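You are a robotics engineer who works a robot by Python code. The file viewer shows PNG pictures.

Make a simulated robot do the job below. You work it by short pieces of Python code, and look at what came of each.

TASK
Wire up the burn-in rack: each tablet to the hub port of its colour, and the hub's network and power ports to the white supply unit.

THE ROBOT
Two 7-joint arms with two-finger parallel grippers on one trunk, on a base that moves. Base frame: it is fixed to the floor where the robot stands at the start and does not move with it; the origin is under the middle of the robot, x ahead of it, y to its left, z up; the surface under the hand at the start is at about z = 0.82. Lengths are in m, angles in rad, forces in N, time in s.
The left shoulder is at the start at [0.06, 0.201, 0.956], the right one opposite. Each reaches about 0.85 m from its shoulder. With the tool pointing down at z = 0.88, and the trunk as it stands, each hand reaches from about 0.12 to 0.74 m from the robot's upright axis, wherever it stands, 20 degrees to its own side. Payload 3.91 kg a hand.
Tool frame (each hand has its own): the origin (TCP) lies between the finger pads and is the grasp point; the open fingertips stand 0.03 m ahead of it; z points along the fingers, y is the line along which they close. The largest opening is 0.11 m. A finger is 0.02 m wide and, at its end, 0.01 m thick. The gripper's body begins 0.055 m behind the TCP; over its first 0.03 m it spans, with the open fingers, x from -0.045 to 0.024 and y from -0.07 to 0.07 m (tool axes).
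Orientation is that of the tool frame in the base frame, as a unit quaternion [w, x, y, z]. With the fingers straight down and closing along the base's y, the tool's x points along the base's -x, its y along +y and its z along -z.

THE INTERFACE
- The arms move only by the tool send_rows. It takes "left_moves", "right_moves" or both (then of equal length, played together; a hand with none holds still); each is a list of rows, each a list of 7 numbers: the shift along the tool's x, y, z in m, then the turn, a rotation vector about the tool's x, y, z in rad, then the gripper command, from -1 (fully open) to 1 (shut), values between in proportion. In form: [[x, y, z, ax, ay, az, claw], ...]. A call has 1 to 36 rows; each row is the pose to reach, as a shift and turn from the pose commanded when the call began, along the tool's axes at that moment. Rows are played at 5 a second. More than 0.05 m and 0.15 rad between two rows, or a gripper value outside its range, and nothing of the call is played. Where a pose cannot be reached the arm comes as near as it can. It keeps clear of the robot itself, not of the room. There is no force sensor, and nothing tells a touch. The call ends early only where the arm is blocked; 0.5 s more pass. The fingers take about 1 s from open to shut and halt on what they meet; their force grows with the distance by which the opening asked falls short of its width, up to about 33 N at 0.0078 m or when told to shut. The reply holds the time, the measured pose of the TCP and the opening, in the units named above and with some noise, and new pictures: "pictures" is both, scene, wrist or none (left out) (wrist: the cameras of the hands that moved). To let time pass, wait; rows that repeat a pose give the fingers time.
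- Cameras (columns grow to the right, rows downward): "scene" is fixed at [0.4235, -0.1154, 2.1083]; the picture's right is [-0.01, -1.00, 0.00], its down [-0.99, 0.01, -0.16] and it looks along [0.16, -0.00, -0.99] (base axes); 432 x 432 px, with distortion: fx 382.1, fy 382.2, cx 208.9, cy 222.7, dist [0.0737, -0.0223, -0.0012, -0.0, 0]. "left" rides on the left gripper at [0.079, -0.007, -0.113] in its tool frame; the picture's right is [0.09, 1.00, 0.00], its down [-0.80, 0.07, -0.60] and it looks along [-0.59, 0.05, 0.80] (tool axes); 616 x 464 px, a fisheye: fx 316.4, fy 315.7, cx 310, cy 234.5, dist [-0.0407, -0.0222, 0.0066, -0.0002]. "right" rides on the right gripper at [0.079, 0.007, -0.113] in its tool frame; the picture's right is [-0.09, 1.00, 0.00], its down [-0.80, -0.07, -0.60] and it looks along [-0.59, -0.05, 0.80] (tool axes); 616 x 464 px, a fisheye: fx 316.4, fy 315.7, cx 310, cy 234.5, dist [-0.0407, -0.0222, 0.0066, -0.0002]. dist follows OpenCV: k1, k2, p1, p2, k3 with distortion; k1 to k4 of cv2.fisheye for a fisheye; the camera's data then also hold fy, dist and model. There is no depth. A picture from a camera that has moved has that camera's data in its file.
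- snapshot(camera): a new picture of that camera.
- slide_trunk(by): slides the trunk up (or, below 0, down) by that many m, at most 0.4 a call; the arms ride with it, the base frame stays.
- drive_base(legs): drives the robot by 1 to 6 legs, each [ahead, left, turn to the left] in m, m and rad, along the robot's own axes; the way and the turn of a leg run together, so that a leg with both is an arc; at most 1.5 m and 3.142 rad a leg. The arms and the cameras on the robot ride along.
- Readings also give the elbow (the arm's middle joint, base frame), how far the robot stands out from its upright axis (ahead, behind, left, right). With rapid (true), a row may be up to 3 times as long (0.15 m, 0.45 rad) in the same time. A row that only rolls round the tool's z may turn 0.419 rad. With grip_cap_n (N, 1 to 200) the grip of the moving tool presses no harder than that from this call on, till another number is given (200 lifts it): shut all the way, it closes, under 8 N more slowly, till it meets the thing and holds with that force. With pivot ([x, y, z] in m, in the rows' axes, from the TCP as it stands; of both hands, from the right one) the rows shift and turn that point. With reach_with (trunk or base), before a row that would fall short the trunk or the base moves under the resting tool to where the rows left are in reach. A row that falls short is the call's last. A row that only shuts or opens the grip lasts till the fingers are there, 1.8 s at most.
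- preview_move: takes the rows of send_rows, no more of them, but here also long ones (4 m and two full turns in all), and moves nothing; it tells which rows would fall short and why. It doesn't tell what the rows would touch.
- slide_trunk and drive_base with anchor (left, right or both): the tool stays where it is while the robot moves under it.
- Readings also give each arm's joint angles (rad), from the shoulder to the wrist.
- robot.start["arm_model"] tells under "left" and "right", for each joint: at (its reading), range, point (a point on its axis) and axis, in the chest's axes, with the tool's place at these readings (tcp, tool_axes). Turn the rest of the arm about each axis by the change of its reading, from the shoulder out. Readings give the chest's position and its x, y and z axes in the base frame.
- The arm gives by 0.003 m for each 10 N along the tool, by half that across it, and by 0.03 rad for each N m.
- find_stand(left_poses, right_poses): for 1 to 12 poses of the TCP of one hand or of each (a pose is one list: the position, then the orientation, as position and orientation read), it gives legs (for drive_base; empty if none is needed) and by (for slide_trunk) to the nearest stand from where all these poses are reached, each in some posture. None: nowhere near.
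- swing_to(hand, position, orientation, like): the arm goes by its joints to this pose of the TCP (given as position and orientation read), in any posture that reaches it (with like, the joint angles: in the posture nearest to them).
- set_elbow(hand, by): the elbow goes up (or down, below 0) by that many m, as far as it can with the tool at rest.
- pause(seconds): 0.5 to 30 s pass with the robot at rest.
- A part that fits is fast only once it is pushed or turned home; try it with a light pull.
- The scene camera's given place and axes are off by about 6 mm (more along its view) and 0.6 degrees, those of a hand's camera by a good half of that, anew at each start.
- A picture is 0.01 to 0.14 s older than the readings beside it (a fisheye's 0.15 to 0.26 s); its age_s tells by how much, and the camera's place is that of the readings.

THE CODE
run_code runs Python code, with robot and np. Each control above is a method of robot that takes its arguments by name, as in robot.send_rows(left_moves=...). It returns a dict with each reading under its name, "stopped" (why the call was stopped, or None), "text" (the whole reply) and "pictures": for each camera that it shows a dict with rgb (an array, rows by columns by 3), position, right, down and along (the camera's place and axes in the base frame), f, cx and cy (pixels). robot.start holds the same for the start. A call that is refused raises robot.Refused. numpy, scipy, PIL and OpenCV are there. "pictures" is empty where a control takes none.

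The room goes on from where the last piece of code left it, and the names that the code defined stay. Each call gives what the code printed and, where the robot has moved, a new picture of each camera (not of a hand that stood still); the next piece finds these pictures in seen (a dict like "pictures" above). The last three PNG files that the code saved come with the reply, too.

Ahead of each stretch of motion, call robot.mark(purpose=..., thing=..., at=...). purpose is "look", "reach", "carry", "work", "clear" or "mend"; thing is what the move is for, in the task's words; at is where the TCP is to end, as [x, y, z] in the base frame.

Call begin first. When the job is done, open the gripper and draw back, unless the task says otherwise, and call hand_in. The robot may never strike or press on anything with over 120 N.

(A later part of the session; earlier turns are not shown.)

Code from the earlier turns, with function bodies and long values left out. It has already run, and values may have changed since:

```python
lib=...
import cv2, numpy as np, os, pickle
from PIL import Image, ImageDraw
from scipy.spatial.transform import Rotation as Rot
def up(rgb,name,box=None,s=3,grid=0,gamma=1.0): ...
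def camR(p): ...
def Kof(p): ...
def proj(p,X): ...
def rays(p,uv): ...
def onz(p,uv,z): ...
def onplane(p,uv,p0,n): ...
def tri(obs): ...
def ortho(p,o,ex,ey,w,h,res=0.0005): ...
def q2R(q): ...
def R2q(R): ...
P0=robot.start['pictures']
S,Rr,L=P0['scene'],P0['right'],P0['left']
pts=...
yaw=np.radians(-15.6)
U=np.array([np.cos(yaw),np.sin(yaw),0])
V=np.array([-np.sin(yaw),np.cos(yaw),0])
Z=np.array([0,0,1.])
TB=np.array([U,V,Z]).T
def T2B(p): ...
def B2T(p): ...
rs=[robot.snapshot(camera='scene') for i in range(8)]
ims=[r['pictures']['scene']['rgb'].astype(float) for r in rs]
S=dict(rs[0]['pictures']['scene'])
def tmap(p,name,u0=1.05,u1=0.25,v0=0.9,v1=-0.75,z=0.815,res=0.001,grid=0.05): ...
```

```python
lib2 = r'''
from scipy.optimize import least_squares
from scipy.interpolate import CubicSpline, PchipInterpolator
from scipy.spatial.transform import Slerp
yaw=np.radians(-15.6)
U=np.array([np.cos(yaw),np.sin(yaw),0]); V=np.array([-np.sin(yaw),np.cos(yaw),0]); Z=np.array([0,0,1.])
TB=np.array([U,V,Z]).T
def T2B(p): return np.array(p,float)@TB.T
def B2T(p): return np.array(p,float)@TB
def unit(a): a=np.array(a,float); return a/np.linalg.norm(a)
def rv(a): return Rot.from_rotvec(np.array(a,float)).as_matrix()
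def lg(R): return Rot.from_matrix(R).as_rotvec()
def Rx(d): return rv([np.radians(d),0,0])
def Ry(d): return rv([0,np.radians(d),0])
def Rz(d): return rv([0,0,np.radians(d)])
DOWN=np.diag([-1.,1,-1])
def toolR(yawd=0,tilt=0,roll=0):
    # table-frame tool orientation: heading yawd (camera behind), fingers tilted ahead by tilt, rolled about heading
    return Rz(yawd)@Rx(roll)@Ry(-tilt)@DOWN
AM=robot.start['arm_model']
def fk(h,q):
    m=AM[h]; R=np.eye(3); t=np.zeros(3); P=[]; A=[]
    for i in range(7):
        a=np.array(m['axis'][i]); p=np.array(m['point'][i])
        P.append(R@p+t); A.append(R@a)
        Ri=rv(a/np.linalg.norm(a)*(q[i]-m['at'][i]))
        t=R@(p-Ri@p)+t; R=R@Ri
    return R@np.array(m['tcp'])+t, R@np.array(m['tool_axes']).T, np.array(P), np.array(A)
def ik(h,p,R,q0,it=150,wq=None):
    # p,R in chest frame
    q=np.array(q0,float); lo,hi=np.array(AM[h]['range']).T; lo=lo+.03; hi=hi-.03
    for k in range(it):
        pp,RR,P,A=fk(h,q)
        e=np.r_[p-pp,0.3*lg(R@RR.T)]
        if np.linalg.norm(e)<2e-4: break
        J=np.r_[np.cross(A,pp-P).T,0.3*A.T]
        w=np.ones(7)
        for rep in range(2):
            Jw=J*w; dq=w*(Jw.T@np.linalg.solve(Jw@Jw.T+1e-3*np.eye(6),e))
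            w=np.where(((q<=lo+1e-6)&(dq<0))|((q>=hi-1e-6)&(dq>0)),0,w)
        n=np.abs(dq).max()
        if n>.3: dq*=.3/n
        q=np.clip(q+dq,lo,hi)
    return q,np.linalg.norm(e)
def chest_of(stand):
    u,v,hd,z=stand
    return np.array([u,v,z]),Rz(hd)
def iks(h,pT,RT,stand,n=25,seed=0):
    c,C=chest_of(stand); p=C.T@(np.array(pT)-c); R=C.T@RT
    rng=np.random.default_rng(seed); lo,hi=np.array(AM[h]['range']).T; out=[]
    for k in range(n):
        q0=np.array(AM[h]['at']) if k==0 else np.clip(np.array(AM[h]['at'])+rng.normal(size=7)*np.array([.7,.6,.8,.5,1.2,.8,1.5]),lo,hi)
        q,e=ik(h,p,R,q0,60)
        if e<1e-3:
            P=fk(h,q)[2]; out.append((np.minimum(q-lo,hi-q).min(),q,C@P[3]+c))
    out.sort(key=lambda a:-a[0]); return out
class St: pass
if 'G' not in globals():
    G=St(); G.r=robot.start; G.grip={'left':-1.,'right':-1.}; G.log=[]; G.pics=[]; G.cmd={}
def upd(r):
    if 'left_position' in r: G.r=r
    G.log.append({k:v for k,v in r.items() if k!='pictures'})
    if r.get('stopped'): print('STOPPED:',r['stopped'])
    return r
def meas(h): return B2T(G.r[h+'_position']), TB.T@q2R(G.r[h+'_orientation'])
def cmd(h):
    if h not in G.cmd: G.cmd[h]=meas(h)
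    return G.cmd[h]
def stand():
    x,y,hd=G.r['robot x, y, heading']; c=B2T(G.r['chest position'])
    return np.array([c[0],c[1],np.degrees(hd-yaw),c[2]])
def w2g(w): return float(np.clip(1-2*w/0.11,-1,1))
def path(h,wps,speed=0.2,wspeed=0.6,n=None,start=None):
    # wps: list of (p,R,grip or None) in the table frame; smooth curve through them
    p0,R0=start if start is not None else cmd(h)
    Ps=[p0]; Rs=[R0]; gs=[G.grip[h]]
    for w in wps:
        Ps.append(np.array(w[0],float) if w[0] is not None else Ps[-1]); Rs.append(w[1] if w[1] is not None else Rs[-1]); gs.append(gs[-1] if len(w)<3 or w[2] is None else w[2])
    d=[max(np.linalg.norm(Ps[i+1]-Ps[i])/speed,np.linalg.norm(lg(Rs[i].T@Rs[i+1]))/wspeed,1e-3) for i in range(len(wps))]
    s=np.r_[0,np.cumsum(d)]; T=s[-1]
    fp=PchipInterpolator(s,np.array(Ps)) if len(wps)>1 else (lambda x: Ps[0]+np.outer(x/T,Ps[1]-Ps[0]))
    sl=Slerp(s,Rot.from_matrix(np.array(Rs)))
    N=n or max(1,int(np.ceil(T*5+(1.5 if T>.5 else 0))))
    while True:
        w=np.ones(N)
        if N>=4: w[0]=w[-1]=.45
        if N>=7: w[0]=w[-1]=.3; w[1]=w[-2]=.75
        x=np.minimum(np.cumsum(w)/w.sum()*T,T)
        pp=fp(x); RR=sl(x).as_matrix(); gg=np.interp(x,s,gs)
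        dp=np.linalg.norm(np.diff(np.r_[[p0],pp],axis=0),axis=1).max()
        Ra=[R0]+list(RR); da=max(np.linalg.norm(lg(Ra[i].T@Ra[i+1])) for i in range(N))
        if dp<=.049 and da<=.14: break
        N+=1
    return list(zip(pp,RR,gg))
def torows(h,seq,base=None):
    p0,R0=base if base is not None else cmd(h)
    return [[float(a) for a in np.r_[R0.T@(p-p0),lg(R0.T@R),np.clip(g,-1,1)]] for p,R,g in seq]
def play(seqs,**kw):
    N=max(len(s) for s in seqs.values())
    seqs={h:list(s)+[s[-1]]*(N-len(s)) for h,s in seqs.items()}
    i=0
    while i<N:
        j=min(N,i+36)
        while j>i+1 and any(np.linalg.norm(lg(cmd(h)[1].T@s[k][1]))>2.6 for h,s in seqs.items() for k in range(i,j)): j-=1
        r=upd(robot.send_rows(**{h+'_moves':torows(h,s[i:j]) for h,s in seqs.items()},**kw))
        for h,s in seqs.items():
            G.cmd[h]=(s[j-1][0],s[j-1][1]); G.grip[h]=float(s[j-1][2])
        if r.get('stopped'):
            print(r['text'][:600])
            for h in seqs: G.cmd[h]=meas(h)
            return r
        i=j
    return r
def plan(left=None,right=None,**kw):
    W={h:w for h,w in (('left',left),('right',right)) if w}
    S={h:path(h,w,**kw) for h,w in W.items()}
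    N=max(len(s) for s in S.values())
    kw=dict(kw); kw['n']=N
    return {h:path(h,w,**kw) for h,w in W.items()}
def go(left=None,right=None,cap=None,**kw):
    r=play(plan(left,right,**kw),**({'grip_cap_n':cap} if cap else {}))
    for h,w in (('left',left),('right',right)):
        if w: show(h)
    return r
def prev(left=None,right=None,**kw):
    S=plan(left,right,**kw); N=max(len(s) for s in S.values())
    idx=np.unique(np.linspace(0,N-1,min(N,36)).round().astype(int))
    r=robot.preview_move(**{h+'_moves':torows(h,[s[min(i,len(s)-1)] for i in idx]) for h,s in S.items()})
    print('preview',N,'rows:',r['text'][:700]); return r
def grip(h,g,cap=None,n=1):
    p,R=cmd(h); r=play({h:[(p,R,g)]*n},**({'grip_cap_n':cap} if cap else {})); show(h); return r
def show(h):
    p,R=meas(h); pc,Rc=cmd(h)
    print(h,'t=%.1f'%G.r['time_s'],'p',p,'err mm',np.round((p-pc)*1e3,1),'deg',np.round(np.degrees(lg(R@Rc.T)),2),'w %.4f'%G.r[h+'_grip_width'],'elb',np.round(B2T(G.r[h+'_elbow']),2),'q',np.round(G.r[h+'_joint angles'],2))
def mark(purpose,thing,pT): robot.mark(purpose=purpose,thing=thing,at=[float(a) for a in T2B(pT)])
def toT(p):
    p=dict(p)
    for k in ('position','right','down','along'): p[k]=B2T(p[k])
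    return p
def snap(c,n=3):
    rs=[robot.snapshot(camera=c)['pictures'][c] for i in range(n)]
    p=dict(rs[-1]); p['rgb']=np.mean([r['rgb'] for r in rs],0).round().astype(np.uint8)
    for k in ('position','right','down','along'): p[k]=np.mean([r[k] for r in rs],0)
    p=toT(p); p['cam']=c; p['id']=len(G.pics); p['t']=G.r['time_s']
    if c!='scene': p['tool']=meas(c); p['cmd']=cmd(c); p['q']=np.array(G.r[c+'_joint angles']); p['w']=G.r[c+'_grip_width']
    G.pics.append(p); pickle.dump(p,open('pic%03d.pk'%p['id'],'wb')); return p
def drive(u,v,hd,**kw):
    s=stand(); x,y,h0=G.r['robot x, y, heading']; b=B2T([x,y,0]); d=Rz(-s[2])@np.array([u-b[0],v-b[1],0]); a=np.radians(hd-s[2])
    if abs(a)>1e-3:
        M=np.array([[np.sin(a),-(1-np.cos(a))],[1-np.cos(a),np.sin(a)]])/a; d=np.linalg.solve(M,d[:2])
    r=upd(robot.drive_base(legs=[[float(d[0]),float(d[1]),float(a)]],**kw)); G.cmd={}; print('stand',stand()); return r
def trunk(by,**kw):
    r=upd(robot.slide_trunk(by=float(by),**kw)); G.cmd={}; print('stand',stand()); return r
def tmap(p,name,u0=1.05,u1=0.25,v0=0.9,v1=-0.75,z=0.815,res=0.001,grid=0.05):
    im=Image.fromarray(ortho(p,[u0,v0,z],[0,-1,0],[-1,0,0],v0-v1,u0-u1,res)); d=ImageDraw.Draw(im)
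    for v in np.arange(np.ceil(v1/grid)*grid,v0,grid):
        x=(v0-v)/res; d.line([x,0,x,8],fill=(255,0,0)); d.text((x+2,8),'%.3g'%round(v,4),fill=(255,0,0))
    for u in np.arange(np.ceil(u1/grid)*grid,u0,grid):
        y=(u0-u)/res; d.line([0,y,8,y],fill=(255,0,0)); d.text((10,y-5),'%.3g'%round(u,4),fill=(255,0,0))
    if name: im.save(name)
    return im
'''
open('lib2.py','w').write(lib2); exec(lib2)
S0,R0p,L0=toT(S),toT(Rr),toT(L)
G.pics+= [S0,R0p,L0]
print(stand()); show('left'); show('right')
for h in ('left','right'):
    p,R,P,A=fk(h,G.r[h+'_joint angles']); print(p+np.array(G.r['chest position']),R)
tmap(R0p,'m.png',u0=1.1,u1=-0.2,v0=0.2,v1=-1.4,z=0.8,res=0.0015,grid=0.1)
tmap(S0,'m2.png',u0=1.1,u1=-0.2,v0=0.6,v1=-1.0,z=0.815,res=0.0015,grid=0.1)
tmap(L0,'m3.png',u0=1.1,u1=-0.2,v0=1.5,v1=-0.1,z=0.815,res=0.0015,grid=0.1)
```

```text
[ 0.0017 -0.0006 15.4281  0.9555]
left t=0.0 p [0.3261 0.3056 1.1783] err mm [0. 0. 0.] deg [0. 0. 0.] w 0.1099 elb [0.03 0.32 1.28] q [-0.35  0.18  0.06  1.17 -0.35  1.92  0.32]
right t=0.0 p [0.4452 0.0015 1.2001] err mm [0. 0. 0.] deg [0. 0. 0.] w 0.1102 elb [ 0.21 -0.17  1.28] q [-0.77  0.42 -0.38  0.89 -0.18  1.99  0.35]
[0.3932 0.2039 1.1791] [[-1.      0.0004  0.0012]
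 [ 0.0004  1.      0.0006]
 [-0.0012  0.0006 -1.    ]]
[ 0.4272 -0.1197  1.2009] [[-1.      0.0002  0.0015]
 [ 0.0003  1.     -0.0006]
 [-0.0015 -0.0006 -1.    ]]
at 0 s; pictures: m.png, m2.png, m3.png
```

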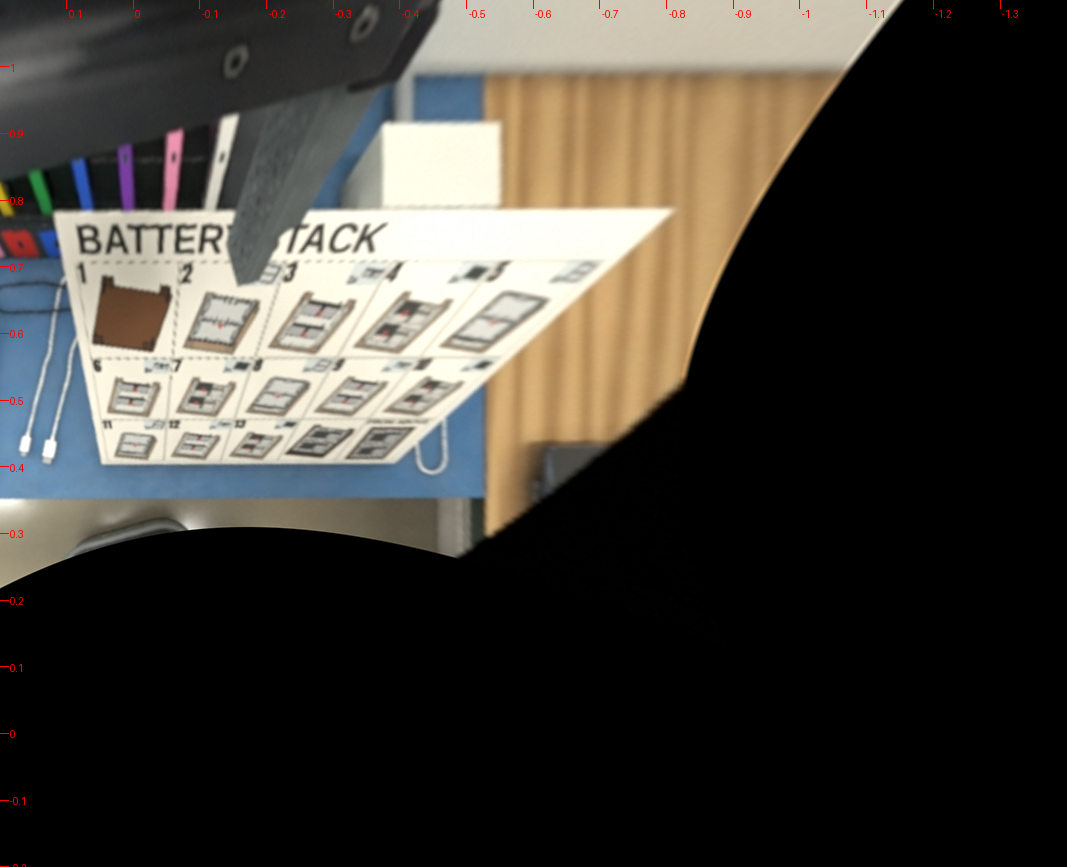

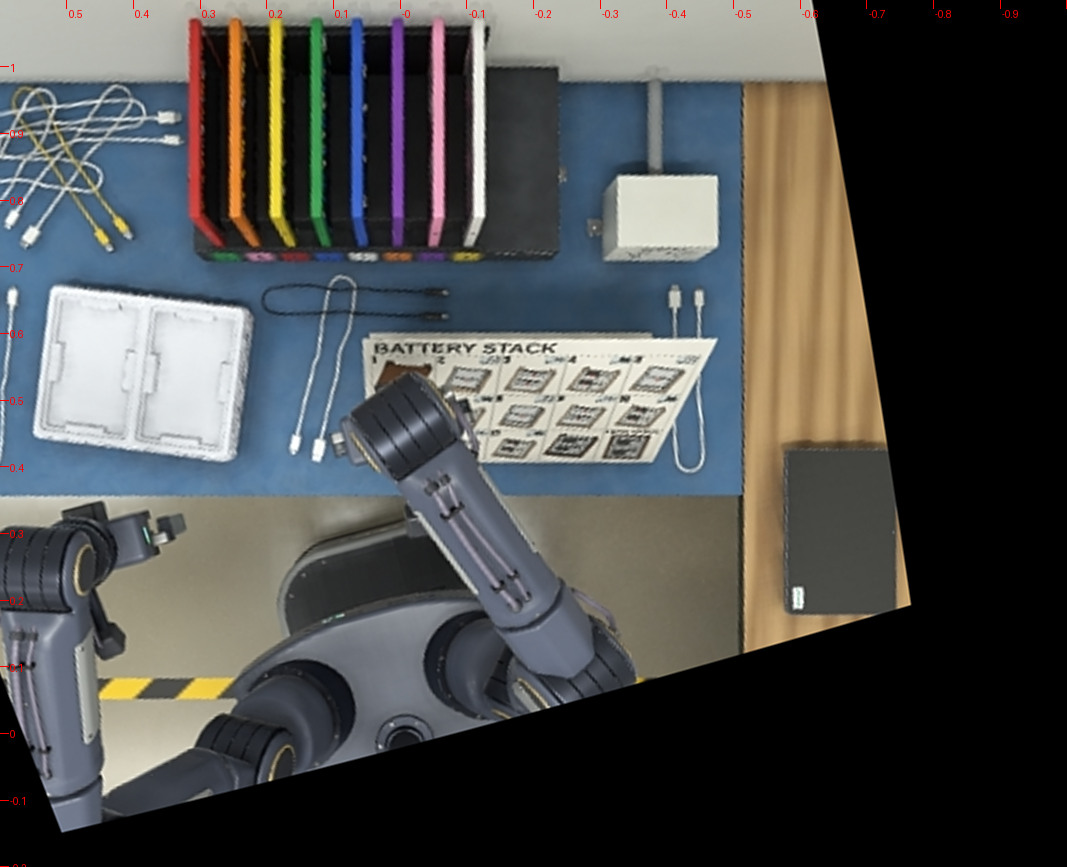

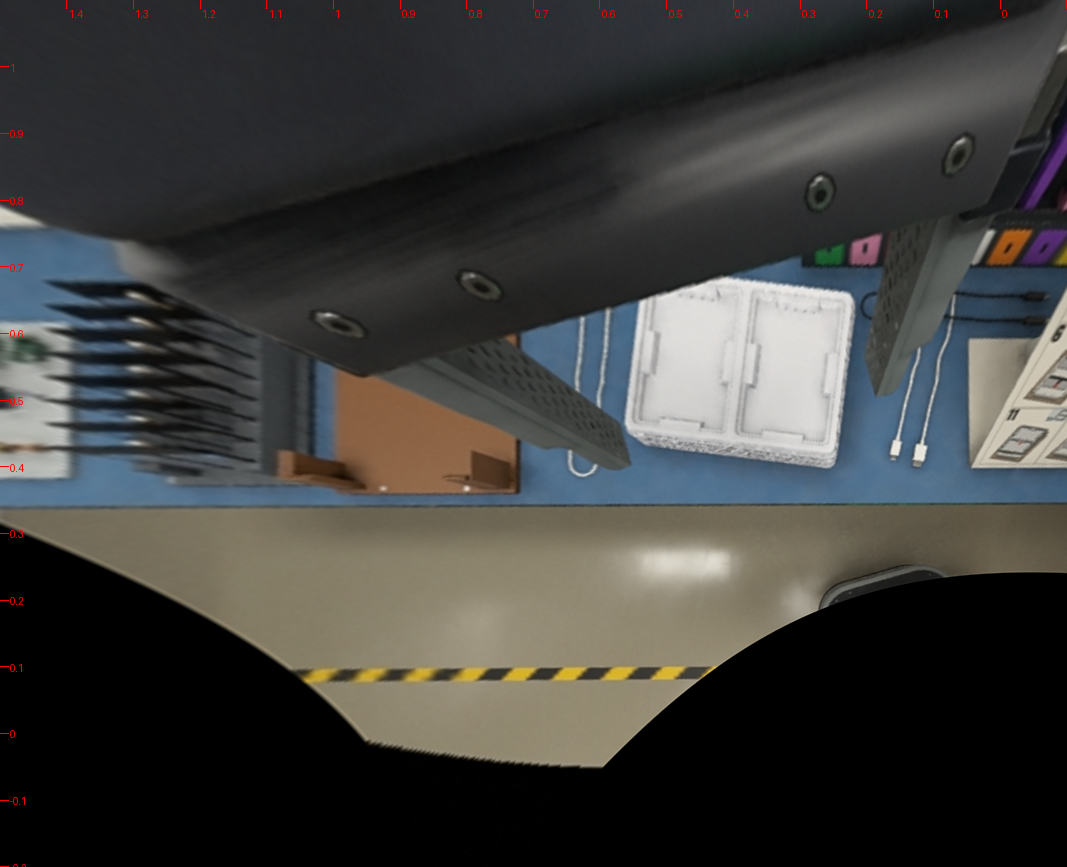

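```python
def cardR(phi,yawd=0):
    d=unit([-0.16,0,-0.262]); y=unit([0.262,0,-0.16]); z=np.cos(np.radians(phi))*d+np.sin(np.radians(phi))*np.array([0,-1,0])
    return Rz(yawd)@np.array([np.cross(y,z),y,z]).T
print(cardR(30))
for st in [(0,0,15.4,0.955),(0,0,15.4,1.12),(0.08,0,15.4,1.12),(0.08,-0.1,15.4,1.12),(0.08,-0.12,0,1.12),(0.1,-0.15,0,1.12),(0.1,-0.15,15,1.12)]:
    print(st)
    for nm,p,R in [('pick',(0.554,-0.167,1.068),cardR(30)),('place',(0.62,-0.75,1.068),cardR(30)),('place-30',(0.66,-0.72,1.068),cardR(30,-25)),('place+30',(0.66,-0.72,1.068),cardR(30,25))]:
        o=iks('right',p,R,st,n=10)
        print('  ',nm,len(o),[(round(a[0],2),np.round(a[1],2),np.round(a[2],2)) for a in o[:1]])
```

```text
[[-0.2606  0.8534 -0.4514]
 [ 0.866   0.     -0.5   ]
 [-0.4267 -0.5212 -0.7391]]
(0, 0, 15.4, 0.955)
   pick 0 []
   place 0 []
   place-30 0 []
   place+30 0 []
(0, 0, 15.4, 1.12)
   pick 10 [(np.float64(0.27), array([-0.47,  1.11, -1.09,  1.08,  0.02,  1.74,  1.36]), array([ 0.35, -0.03,  1.31]))]
   place 0 []
   place-30 0 []
   place+30 0 []
(0.08, 0, 15.4, 1.12)
   pick 10 [(np.float64(0.44), array([-0.69,  0.98, -1.13,  1.48, -0.03,  1.57,  1.42]), array([ 0.37, -0.02,  1.36]))]
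   place 0 []
   place-30 0 []
   place+30 0 []
(0.08, -0.1, 15.4, 1.12)
   pick 10 [(np.float64(0.28), array([-0.7 ,  1.  , -0.89,  1.32, -0.02,  1.73,  1.66]), array([ 0.37, -0.11,  1.35]))]
   place 9 [(np.float64(0.16), array([ 0.72,  1.11, -1.12,  0.2 ,  0.09,  1.66,  0.66]), array([ 0.47, -0.45,  1.19]))]
   place-30 0 []
   place+30 10 [(np.float64(0.72), array([ 0.57,  0.83, -0.44,  0.75, -0.67,  1.22,  0.63]), array([ 0.45, -0.42,  1.29]))]
(0.08, -0.12, 0, 1.12)
   pick 10 [(np.float64(0.09), array([-0.82,  1.24, -0.82,  0.95,  0.06,  1.92,  1.65]), array([ 0.36, -0.14,  1.3 ]))]
   place 0 []
   place-30 0 []
   place+30 9 [(np.float64(0.47), array([ 0.2 ,  1.09, -0.75,  0.5 , -0.38,  1.35,  0.57]), array([ 0.43, -0.43,  1.25]))]
(0.1, -0.15, 0, 1.12)
   pick 10 [(np.float64(0.08), array([-0.82,  1.19, -0.62,  0.97, -0.03,  1.93,  1.81]), array([ 0.37, -0.18,  1.32]))]
   place 9 [(np.float64(0.38), array([ 0.22,  1.18, -1.18,  0.42,  0.03,  1.63,  0.75]), array([ 0.46, -0.46,  1.22]))]
   place-30 0 []
   place+30 9 [(np.float64(0.76), array([ 0.06,  0.99, -0.77,  0.8 , -0.44,  1.24,  0.66]), array([ 0.44, -0.43,  1.29]))]
(0.1, -0.15, 15, 1.12)
   pick 10 [(np.float64(0.22), array([-0.72,  0.99, -0.71,  1.28, -0.04,  1.79,  1.83]), array([ 0.39, -0.17,  1.36]))]
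   place 10 [(np.float64(0.6), array([ 0.38,  0.99, -1.19,  0.76,  0.  ,  1.41,  0.7 ]), array([ 0.5 , -0.42,  1.26]))]
   place-30 0 []
   place+30 10 [(np.float64(0.97), array([ 0.13,  1.01, -1.39,  1.04,  0.15,  1.04,  0.35]), array([ 0.51, -0.35,  1.28]))]
at 0 s; pictures: none, as the robot has not moved
```

```python
Rc=cardR(30); dcard=unit([-0.16,0,-0.262])
pg=np.array([0.559,-0.167,1.076])+0.008*dcard
mark('reach','instruction card in front of the rack',pg)
r=trunk(0.16); print(r['text'][:900])
r=drive(0.09,-0.10,15.4); print(r['text'][:900])
pre=pg-0.07*dcard
prev(right=[(pre,Rc,w2g(0.06))])
```

```text
stand [ 0.0015 -0.0001 15.4281  1.1155]
time_s: 2.5
left_position: [0.3963, 0.205, 1.3367]
left_orientation: [-0.002, 0.0, 1.0, 0.0]
left_grip_width: 0.1099
left_joint angles: [-0.356, 0.18, 0.063, 1.161, -0.353, 1.929, 0.316]
left_elbow: [0.1154, 0.2983, 1.4365]
right_position: [0.4288, -0.1182, 1.3589]
right_orientation: [-0.001, 0.0, 1.0, -0.001]
right_grip_width: 0.1102
right_joint angles: [-0.77, 0.426, -0.375, 0.887, -0.183, 1.993, 0.349]
right_elbow: [0.1616, -0.2163, 1.4405]
trunk travel left (down, up): [-0.56, 0.03]
robot x, y, heading: [0.0034, -0.0002, -0.003]
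stands out: [0.479, 0.287, 0.37, 0.299]
chest position: [0.0014, -0.0005, 1.1155]
chest axes: [[1.0, 0.0, -0.0017], [0.0, 1.0, -0.0003], [0.0017, 0.0003, 1.0]]
stand [ 0.0912 -0.0993 15.3708  1.1157]
time_s: 4.2
left_position: [0.4556, 0.0852, 1.3373]
left_orientation: [-0.002, 0.0, 1.0, 0.0]
left_grip_width: 0.1099
left_joint angles: [-0.356, 0.178, 0.063, 1.162, -0.353, 1.929, 0.316]
left_elbow: [0.1763, 0.1755, 1.4319]
right_position: [0.4896, -0.2377, 1.3599]
right_orientation: [-0.001, 0.0, 1.0, -0.001]
right_grip_width: 0.1102
right_joint angles: [-0.768, 0.428, -0.375, 0.883, -0.183, 1.997, 0.349]
right_elbow: [0.2192, -0.3342, 1.4376]
trunk travel left (down, up): [-0.559, 0.031]
robot x, y, heading: [0.0552, -0.1186, -0.004]
stands out: [0.48, 0.287, 0.369, 0.299]
chest position: [0.0611, -0.1202, 1.1157]
chest axes: [[1.0, -0.0001, -0.0018], [0.0001, 1.0, 0.0001], [0.0018, -0.0001, 1.0]]
preview 17 rows: every row is in reach
at 4 s; pictures: scene, right, left
```

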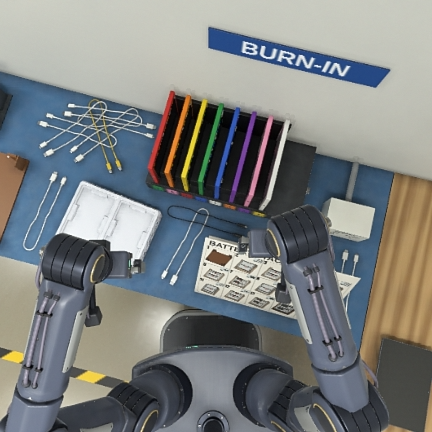

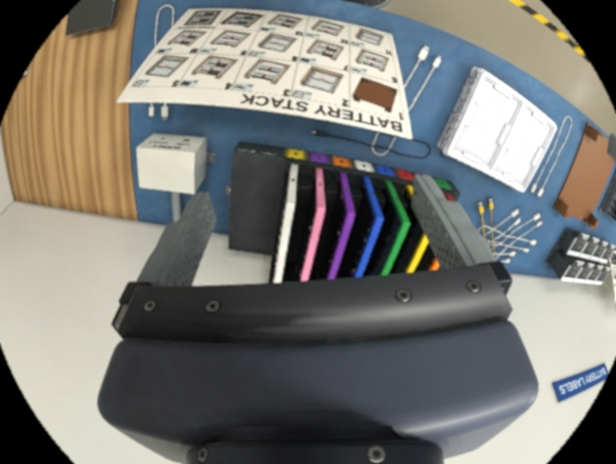

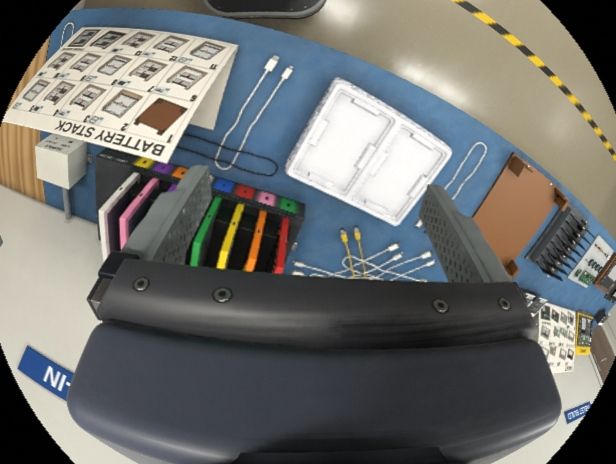

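```python
R1=snap('right',4); L1=snap('left',4); S1=snap('scene',4)
up(R1['rgb'],'r.png',(0,0,470,260),3.2,grid=20,gamma=0.75)
up(L1['rgb'],'l.png',(0,0,470,290),3.2,grid=20,gamma=0.75)
tmap(R1,'m.png',u0=1.1,u1=0.2,v0=0.2,v1=-1.4,z=0.812,res=0.0015,grid=0.1)
```

```text
at 4 s; pictures: r.png, l.png, m.png
```

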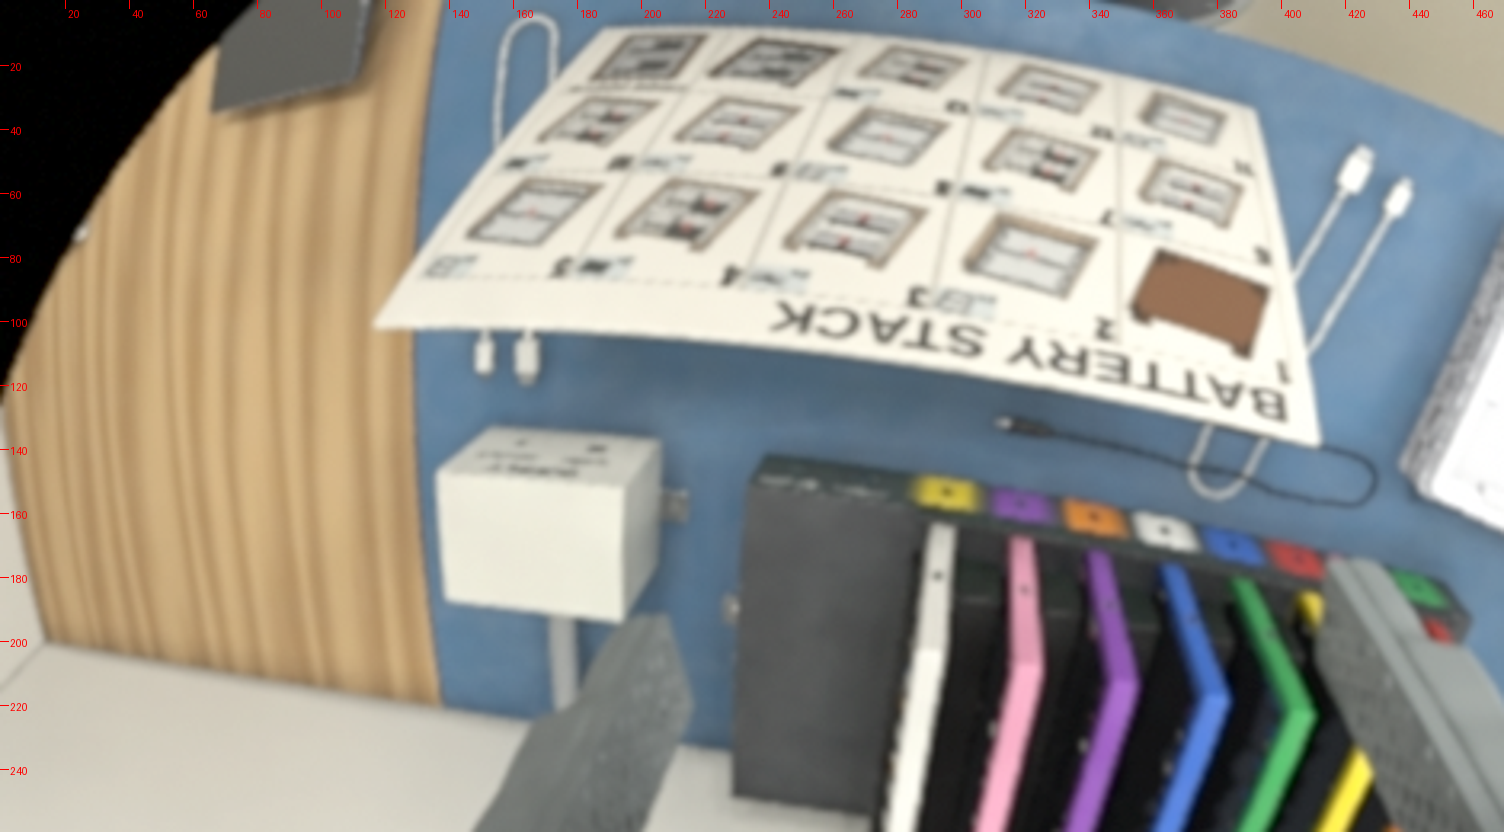

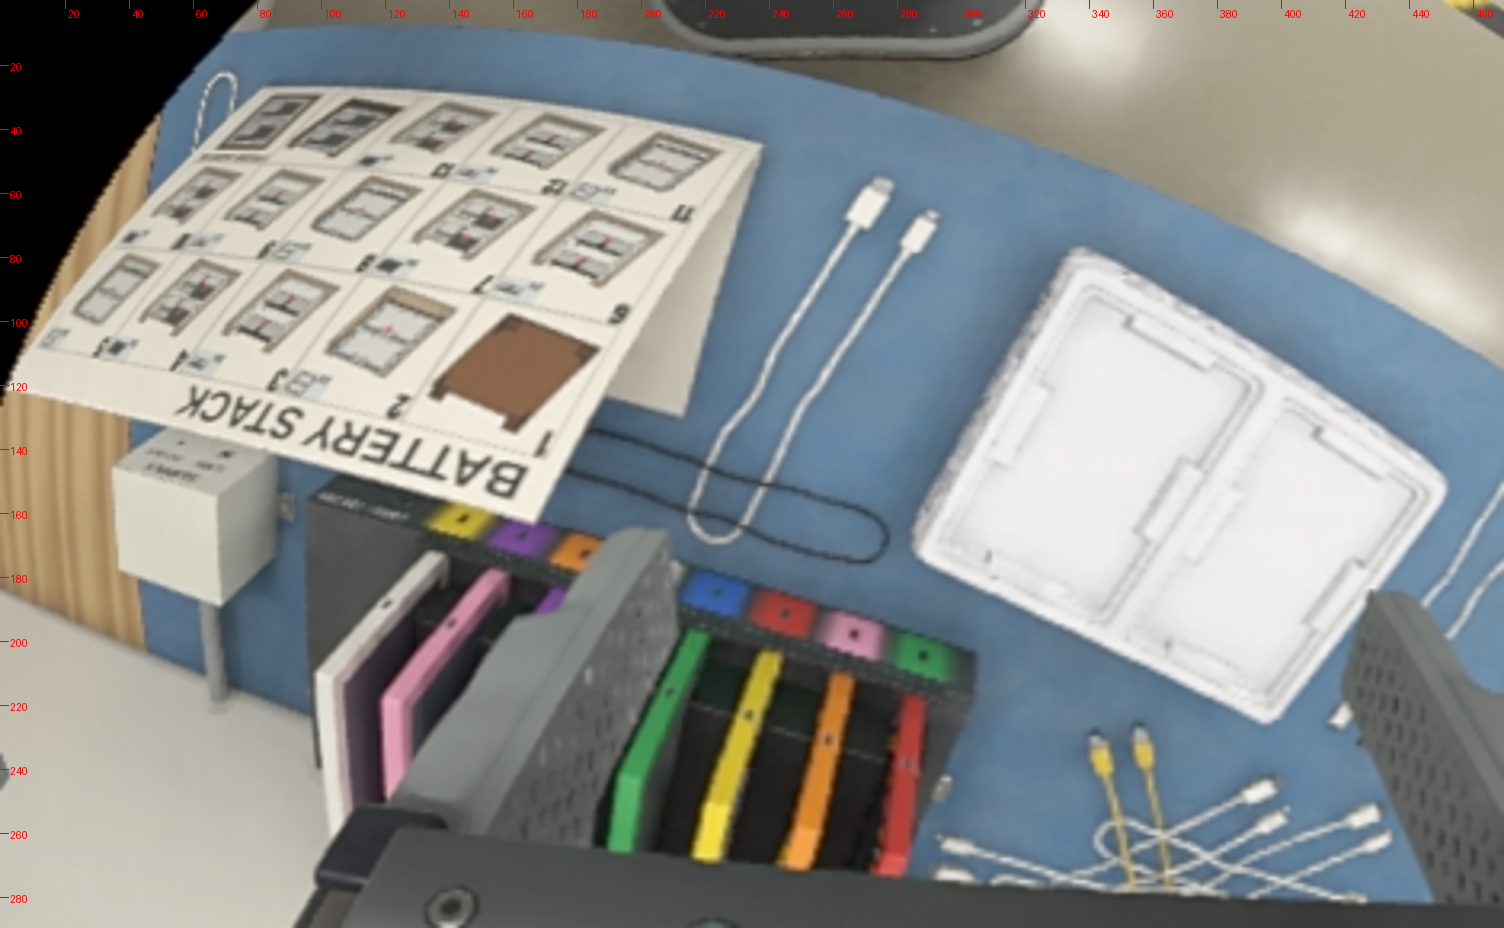

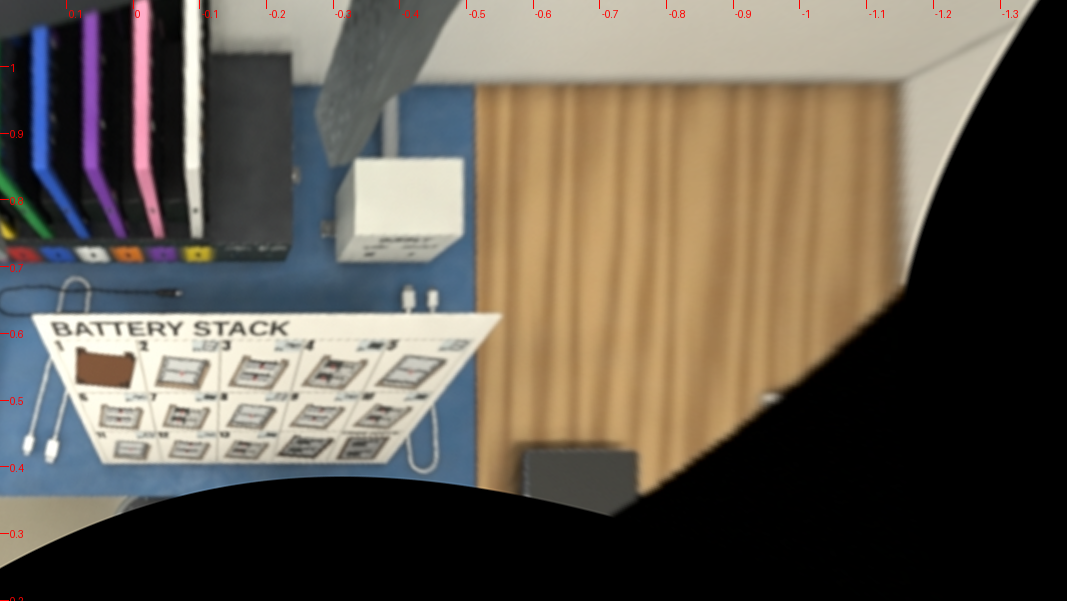

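```python
pts2={'TL':[(S0,(205.3,236.6)),(R0p,(336.5,255.5)),(L0,(55,263)),(R1,(411.5,138.5)),(L1,(167,162.5))],
'TR':[(S0,(360,278)),(R0p,(18,204)),(R1,(116,102))],
'BL':[(R0p,(344,67)),(L0,(145,88)),(R1,(391.5,33.3)),(L1,(237.5,44.3))],
'BR':[(S0,(319.5,325)),(R0p,(104,56)),(R1,(187.5,8.3)),(L1,(81,27))],
'foot':[(S0,(209,235.3)),(L0,(135.5,186)),(L1,(212.8,129))],
'A7':[(S0,(173,279)),(R0p,(387,91)),(L0,(183,110)),(R1,(423,53)),(L1,(270.5,64.3))],
'green':[(S0,(157,187.5)),(R0p,(412,248)),(L0,(222.5,264)),(L1,(287.7,204.3))],
'yellow':[(S0,(258.3,213.6)),(L0,(77,219)),(R1,(295.3,153.3)),(L1,(144.5,161.3))],
}
for k,o in pts2.items(): print(k,*tri(o))
for p,R in [((0.69,-0.77,1.068),cardR(30,20)),((0.68,-0.75,1.068),cardR(30,20)),((0.68,-0.75,1.11),cardR(30,20))]:
    o=iks('right',p,R,stand(),n=6); print(len(o),[(round(a[0],2),np.round(a[1],2),np.round(a[2],2)) for a in o[:1]])
r=go(right=[(pre+np.array([0,0.03,0.07]),cardR(25,12),w2g(0.07)),(pre+0.01*dcard,Rc,w2g(0.05))])
R2=snap('right',4); up(R2['rgb'],'r.png',None,2.4,grid=20,gamma=0.8)
```

```text
TL [0.5574 0.0454 1.0766] [array([-0.3,  1.5]), array([-2.3,  0.4]), array([1.9, 1.2]), array([-0.2, -1.1]), array([-0.7,  2.3])]
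TR [ 0.5606 -0.379   1.0742] [array([0. , 0.2]), array([0.7, 0.8]), array([-0.5, -0.4])]
BL [0.3999 0.0444 0.8148] [array([-0.4, -1.2]), array([0.9, 2.1]), array([-0. , -2.1]), array([-0.8,  1.3])]
BR [ 0.4042 -0.379   0.8163] [array([0.2, 1.6]), array([0.2, 0.6]), array([ 0. , -0.6]), array([-0.1,  1.9])]
foot [0.5987 0.0443 0.8016] [array([0.2, 1. ]), array([0.9, 0.1]), array([-0.5,  1.3])]
A7 [0.4237 0.1222 0.8105] [array([0.3, 1.1]), array([ 0.2, -0.6]), array([1.1, 1.8]), array([-0.2, -1. ]), array([-0.6,  1.6])]
green [0.7102 0.2597 0.8257] [array([0.1, 0.8]), array([-1.2, -1.4]), array([1.2, 2.3]), array([-0.1,  0.5])]
yellow [ 0.7084 -0.0988  0.8344] [array([0.1, 1.2]), array([1. , 0.5]), array([-0.5, -0.6]), array([-0.4,  1.7])]
0 []
6 [(np.float64(0.31), array([ 0.7 ,  1.  , -0.43,  0.34, -0.59,  1.42,  0.54]), array([ 0.47, -0.45,  1.22]))]
5 [(np.float64(0.1), array([ 0.72,  1.04, -0.46,  0.13, -0.53,  1.55,  0.43]), array([ 0.48, -0.45,  1.21]))]
right t=6.0 p [ 0.5445 -0.098   1.3581] err mm [-41.6  69.  237.7] deg [43.68  4.8  85.13] w 0.1038 elb [ 0.29 -0.21  1.44] q [-0.97  0.55 -0.88  0.83  0.01  2.01  0.28]
at 6 s; pictures: scene, right, r.png
```

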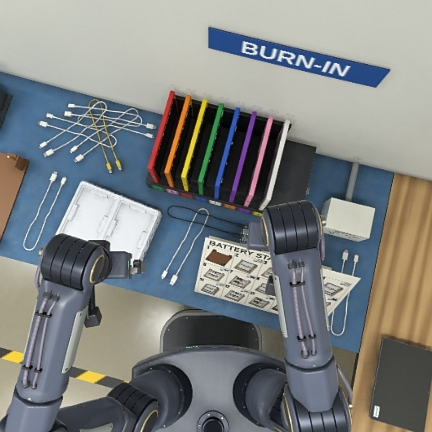

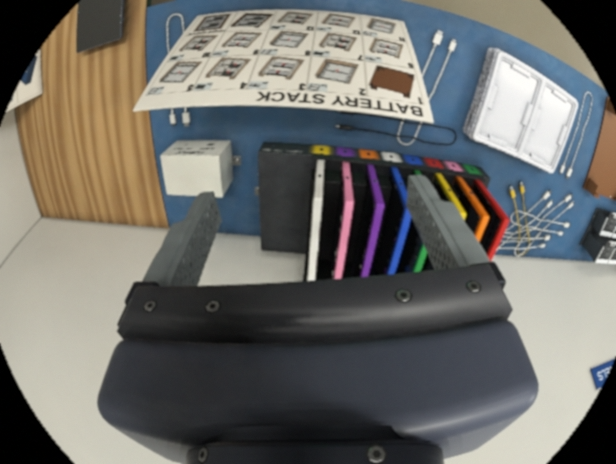

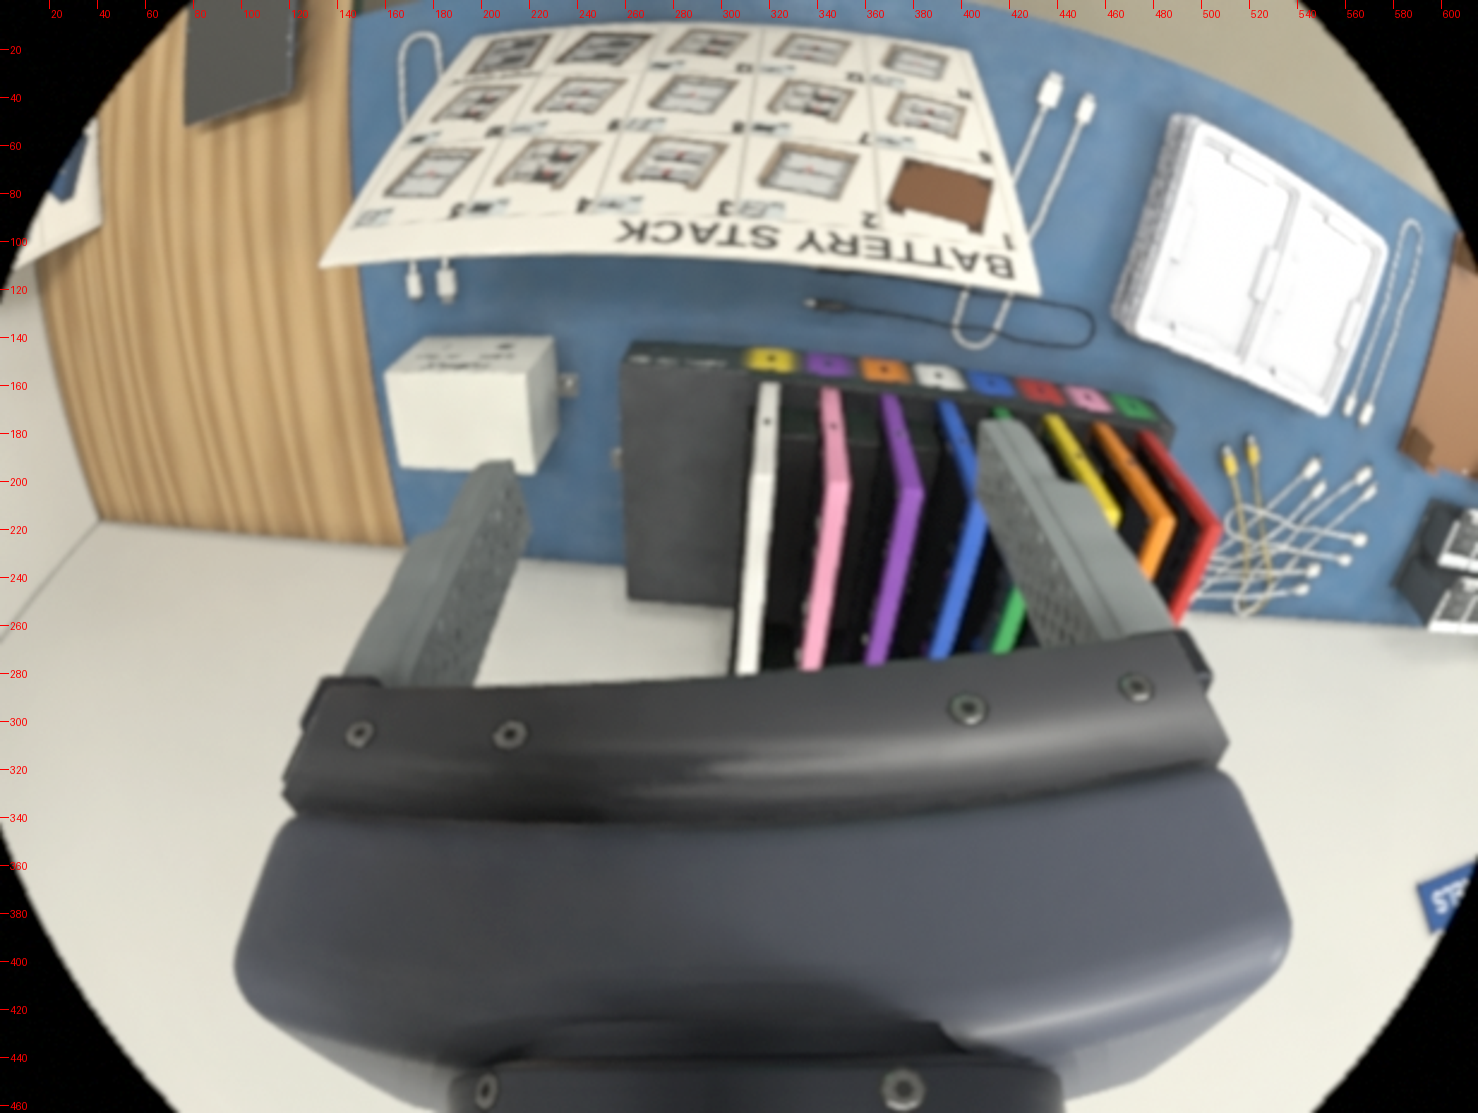

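```python
print(r['text']); print([k for k in r.keys()])
G.cmd={}; G.grip['right']=w2g(0.1038)
Rnow=meas('right')[1]
rr=prev(right=[(pre+0.01*dcard,Rc,w2g(0.05))]); print(rr)
```

```text
time_s: 6.0
left_position: [0.4529, 0.0875, 1.3381]
left_orientation: [-0.001, 0.0, 1.0, 0.0]
left_grip_width: 0.1099
left_joint angles: [-0.356, 0.176, 0.063, 1.164, -0.353, 1.929, 0.316]
left_elbow: [0.1751, 0.174, 1.4362]
right_position: [0.4981, -0.2408, 1.3581]
right_orientation: [-0.004, 0.061, 0.998, -0.031]
right_grip_width: 0.1038
right_joint angles: [-0.974, 0.548, -0.88, 0.833, 0.01, 2.014, 0.284]
right_elbow: [0.2185, -0.283, 1.4377]
right hand out of reach, approached as far as the arm can: row 3 (row 3: joint 6 at its end (1 is at the shoulder); short by 0.009 m and 0.105 rad)
right joints allow a turn about the tool's z of: [2.793, -3.316]
trunk travel left (down, up): [-0.559, 0.031]
robot x, y, heading: [0.0551, -0.1185, -0.004]
stands out: [0.486, 0.287, 0.37, 0.297]
chest position: [0.0606, -0.1186, 1.1149]
chest axes: [[1.0, 0.0, -0.0015], [0.0, 1.0, -0.0004], [0.0015, 0.0004, 1.0]]
['stopped', 'text', 'time_s', 'left_position', 'left_orientation', 'left_grip_width', 'left_joint angles', 'left_elbow', 'right_position', 'right_orientation', 'right_grip_width', 'right_joint angles', 'right_elbow', 'right hand out of reach, approached as far as the arm can', "right joints allow a turn about the tool's z of", 'trunk travel left (down, up)', 'robot x, y, heading', 'stands out', 'chest position', 'chest axes', 'pictures']
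preview 16 rows: every row is in reach
{'stopped': None, 'text': 'every row is in reach', 'every row is in reach': '', 'pictures': {}}
at 6 s; pictures: scene
```

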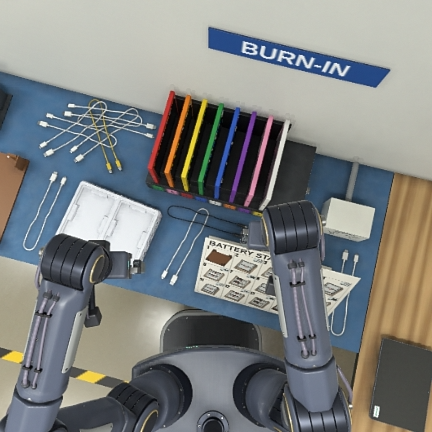

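```python
lib3=r'''
def bad(r): return bool(r.get('stopped')) or any('out of reach' in k for k in r)
def play(seqs,**kw):
    N=max(len(s) for s in seqs.values())
    seqs={h:list(s)+[s[-1]]*(N-len(s)) for h,s in seqs.items()}
    i=0
    while i<N:
        j=min(N,i+36)
        while j>i+1 and any(np.linalg.norm(lg(cmd(h)[1].T@s[k][1]))>2.9 for h,s in seqs.items() for k in range(i,j)): j-=1
        r=upd(robot.send_rows(**{h+'_moves':torows(h,s[i:j]) for h,s in seqs.items()},**kw))
        for h,s in seqs.items():
            G.cmd[h]=(s[j-1][0],s[j-1][1]); G.grip[h]=float(s[j-1][2])
        if bad(r):
            print(r['text'])
            for h in seqs: G.cmd[h]=meas(h)
            raise RuntimeError('move ended early')
        i=j
    return r
def check(S):
    N=max(len(s) for s in S.values())
    idx=np.unique(np.linspace(0,N-1,min(N,36)).round().astype(int))
    r=robot.preview_move(**{h+'_moves':torows(h,[s[min(i,len(s)-1)] for i in idx]) for h,s in S.items()})
    return r['text'].strip()=='every row is in reach', '%d rows: '%N+r['text']
def go(left=None,right=None,cap=None,quiet=False,force=False,**kw):
    S=plan(left,right,**kw)
    ok,t=check(S)
    if not ok:
        print(t)
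        if not force: raise RuntimeError('preview failed')
    r=play(S,**({'grip_cap_n':cap} if cap else {}))
    if not quiet:
        for h in S: show(h)
    return r
def prev(left=None,right=None,**kw):
    ok,t=check(plan(left,right,**kw)); print(t); return ok
'''
open('lib3.py','w').write(lib3); exec(lib3)
r=go(right=[(pre+0.01*dcard,Rc,w2g(0.05))])
R3=snap('right',4); L3=snap('left',3); up(R3['rgb'],'r.png',None,2.4,grid=20,gamma=0.8)
print(proj(R3,[[0.5606,-0.379,1.0742],[0.559,-0.167,1.0755]]))
```

```text
right t=9.6 p [ 0.5854 -0.1678  1.12  ] err mm [-0.7 -0.8 -0.4] deg [-0.01 -0.35  0.05] w 0.0508 elb [ 0.37 -0.09  1.33] q [-0.77  1.08 -1.19  1.16  0.11  1.89  1.45]
[[323.7466 263.7843]
 [304.9368 136.3582]]
at 10 s; pictures: scene, right, r.png
```

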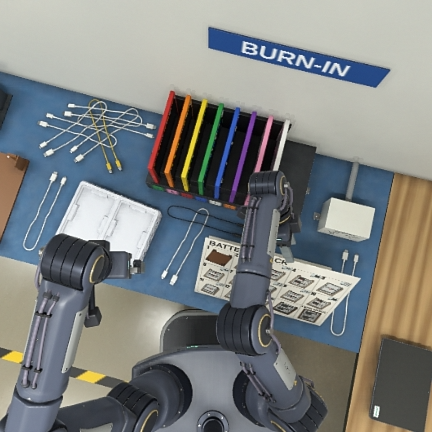

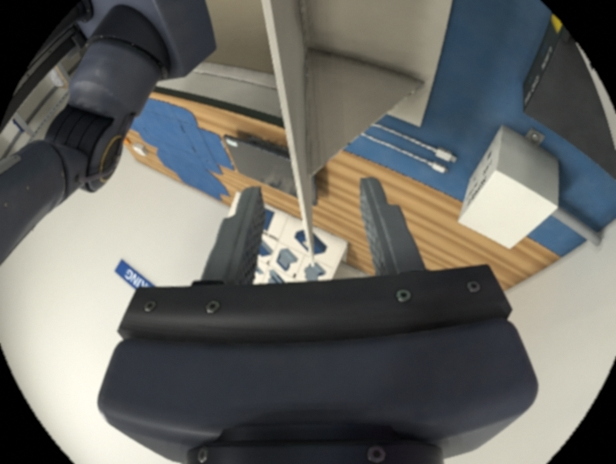

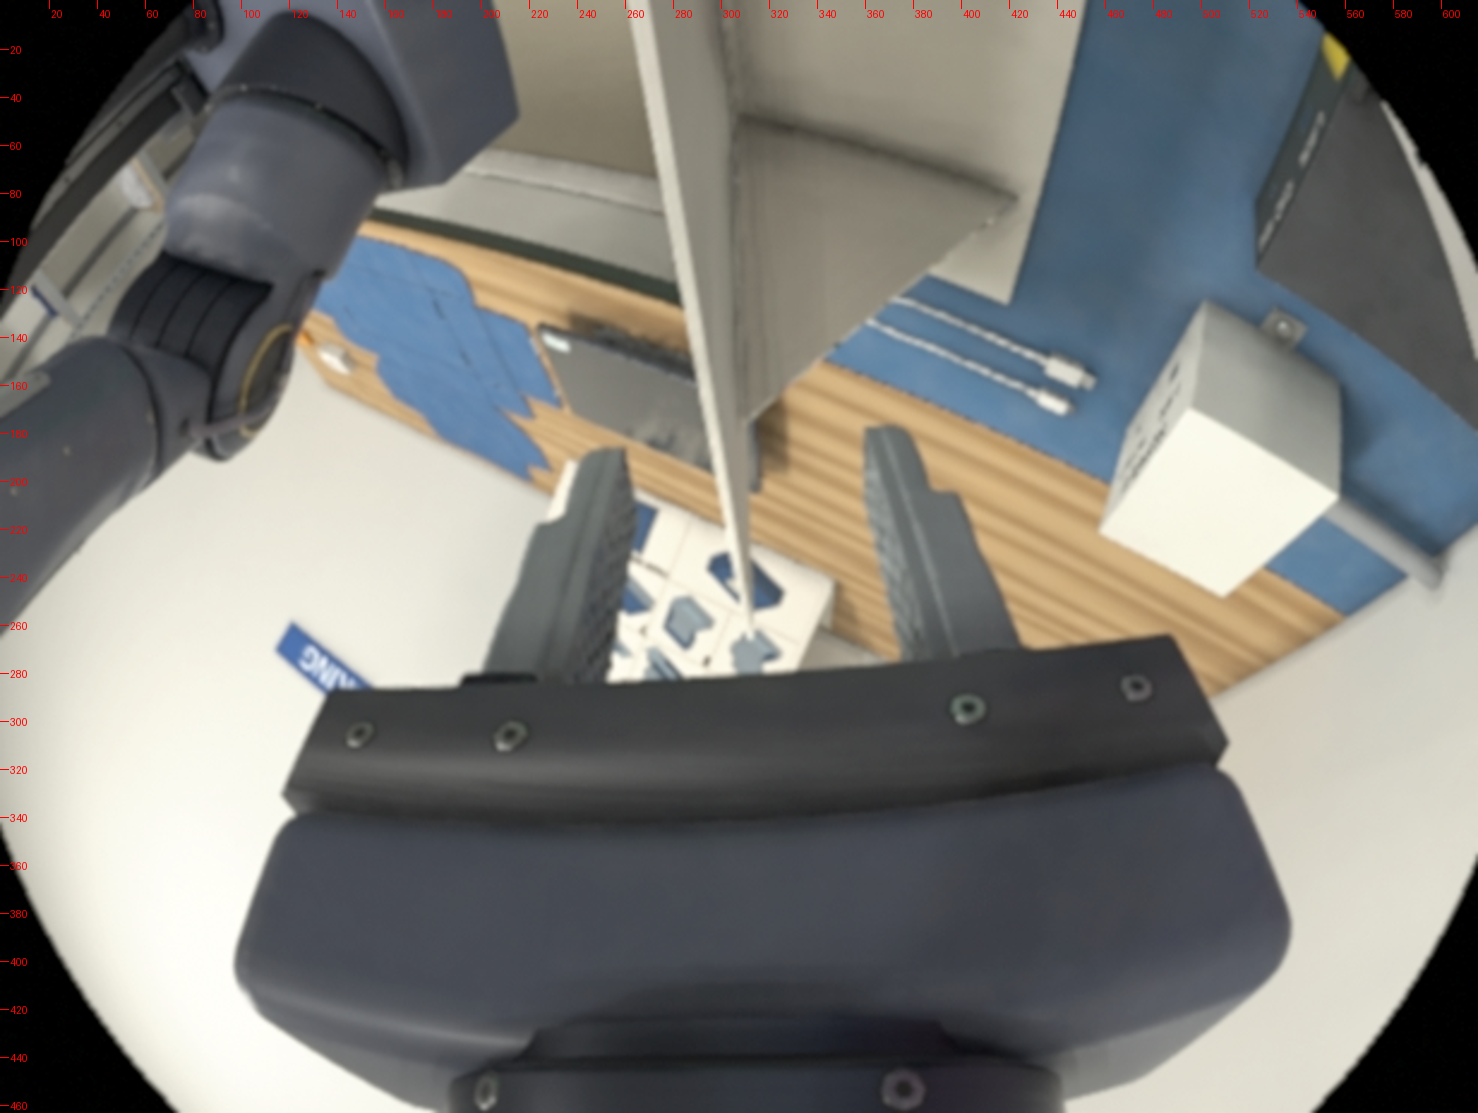

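```python
p,R=R3['tool']
E=onz(R3,[(267,0),(283,100),(298,180),(311,260)],1.0755); print(E,(E-p)@R)
print(proj(R3,[p+R@np.array(a) for a in [(0.005,-0.0254,0.03),(0.005,0.0254,0.03),(0.01,-0.0254,0.0),(0.01,0.0254,0.0)]]))
print((R3['position']-p)@R, R.T@camR(R3))
up(R3['rgb'],'r.png',(200,0,420,290),4,grid=20,gamma=0.8)
up(L3['rgb'],'l.png',(0,0,300,290),4,grid=20,gamma=0.8)
```

```text
[[ 0.5509 -0.0885  1.0755]
 [ 0.5493 -0.1441  1.0755]
 [ 0.5488 -0.2157  1.0755]
 [ 0.5447 -0.3837  1.0755]] [[ 0.0966 -0.0065  0.0087]
 [ 0.0488 -0.0079  0.0373]
 [-0.013  -0.0084  0.0733]
 [-0.1574 -0.012   0.1593]]
[[258.6874 189.472 ]
 [357.6883 181.8536]
 [247.0922 212.521 ]
 [366.6842 203.6551]]
[ 0.0789  0.0077 -0.1125] [[-0.0869 -0.8012 -0.592 ]
 [ 0.9963 -0.0693 -0.0525]
 [ 0.0011 -0.5943  0.8042]]
at 10 s; pictures: r.png, l.png
```

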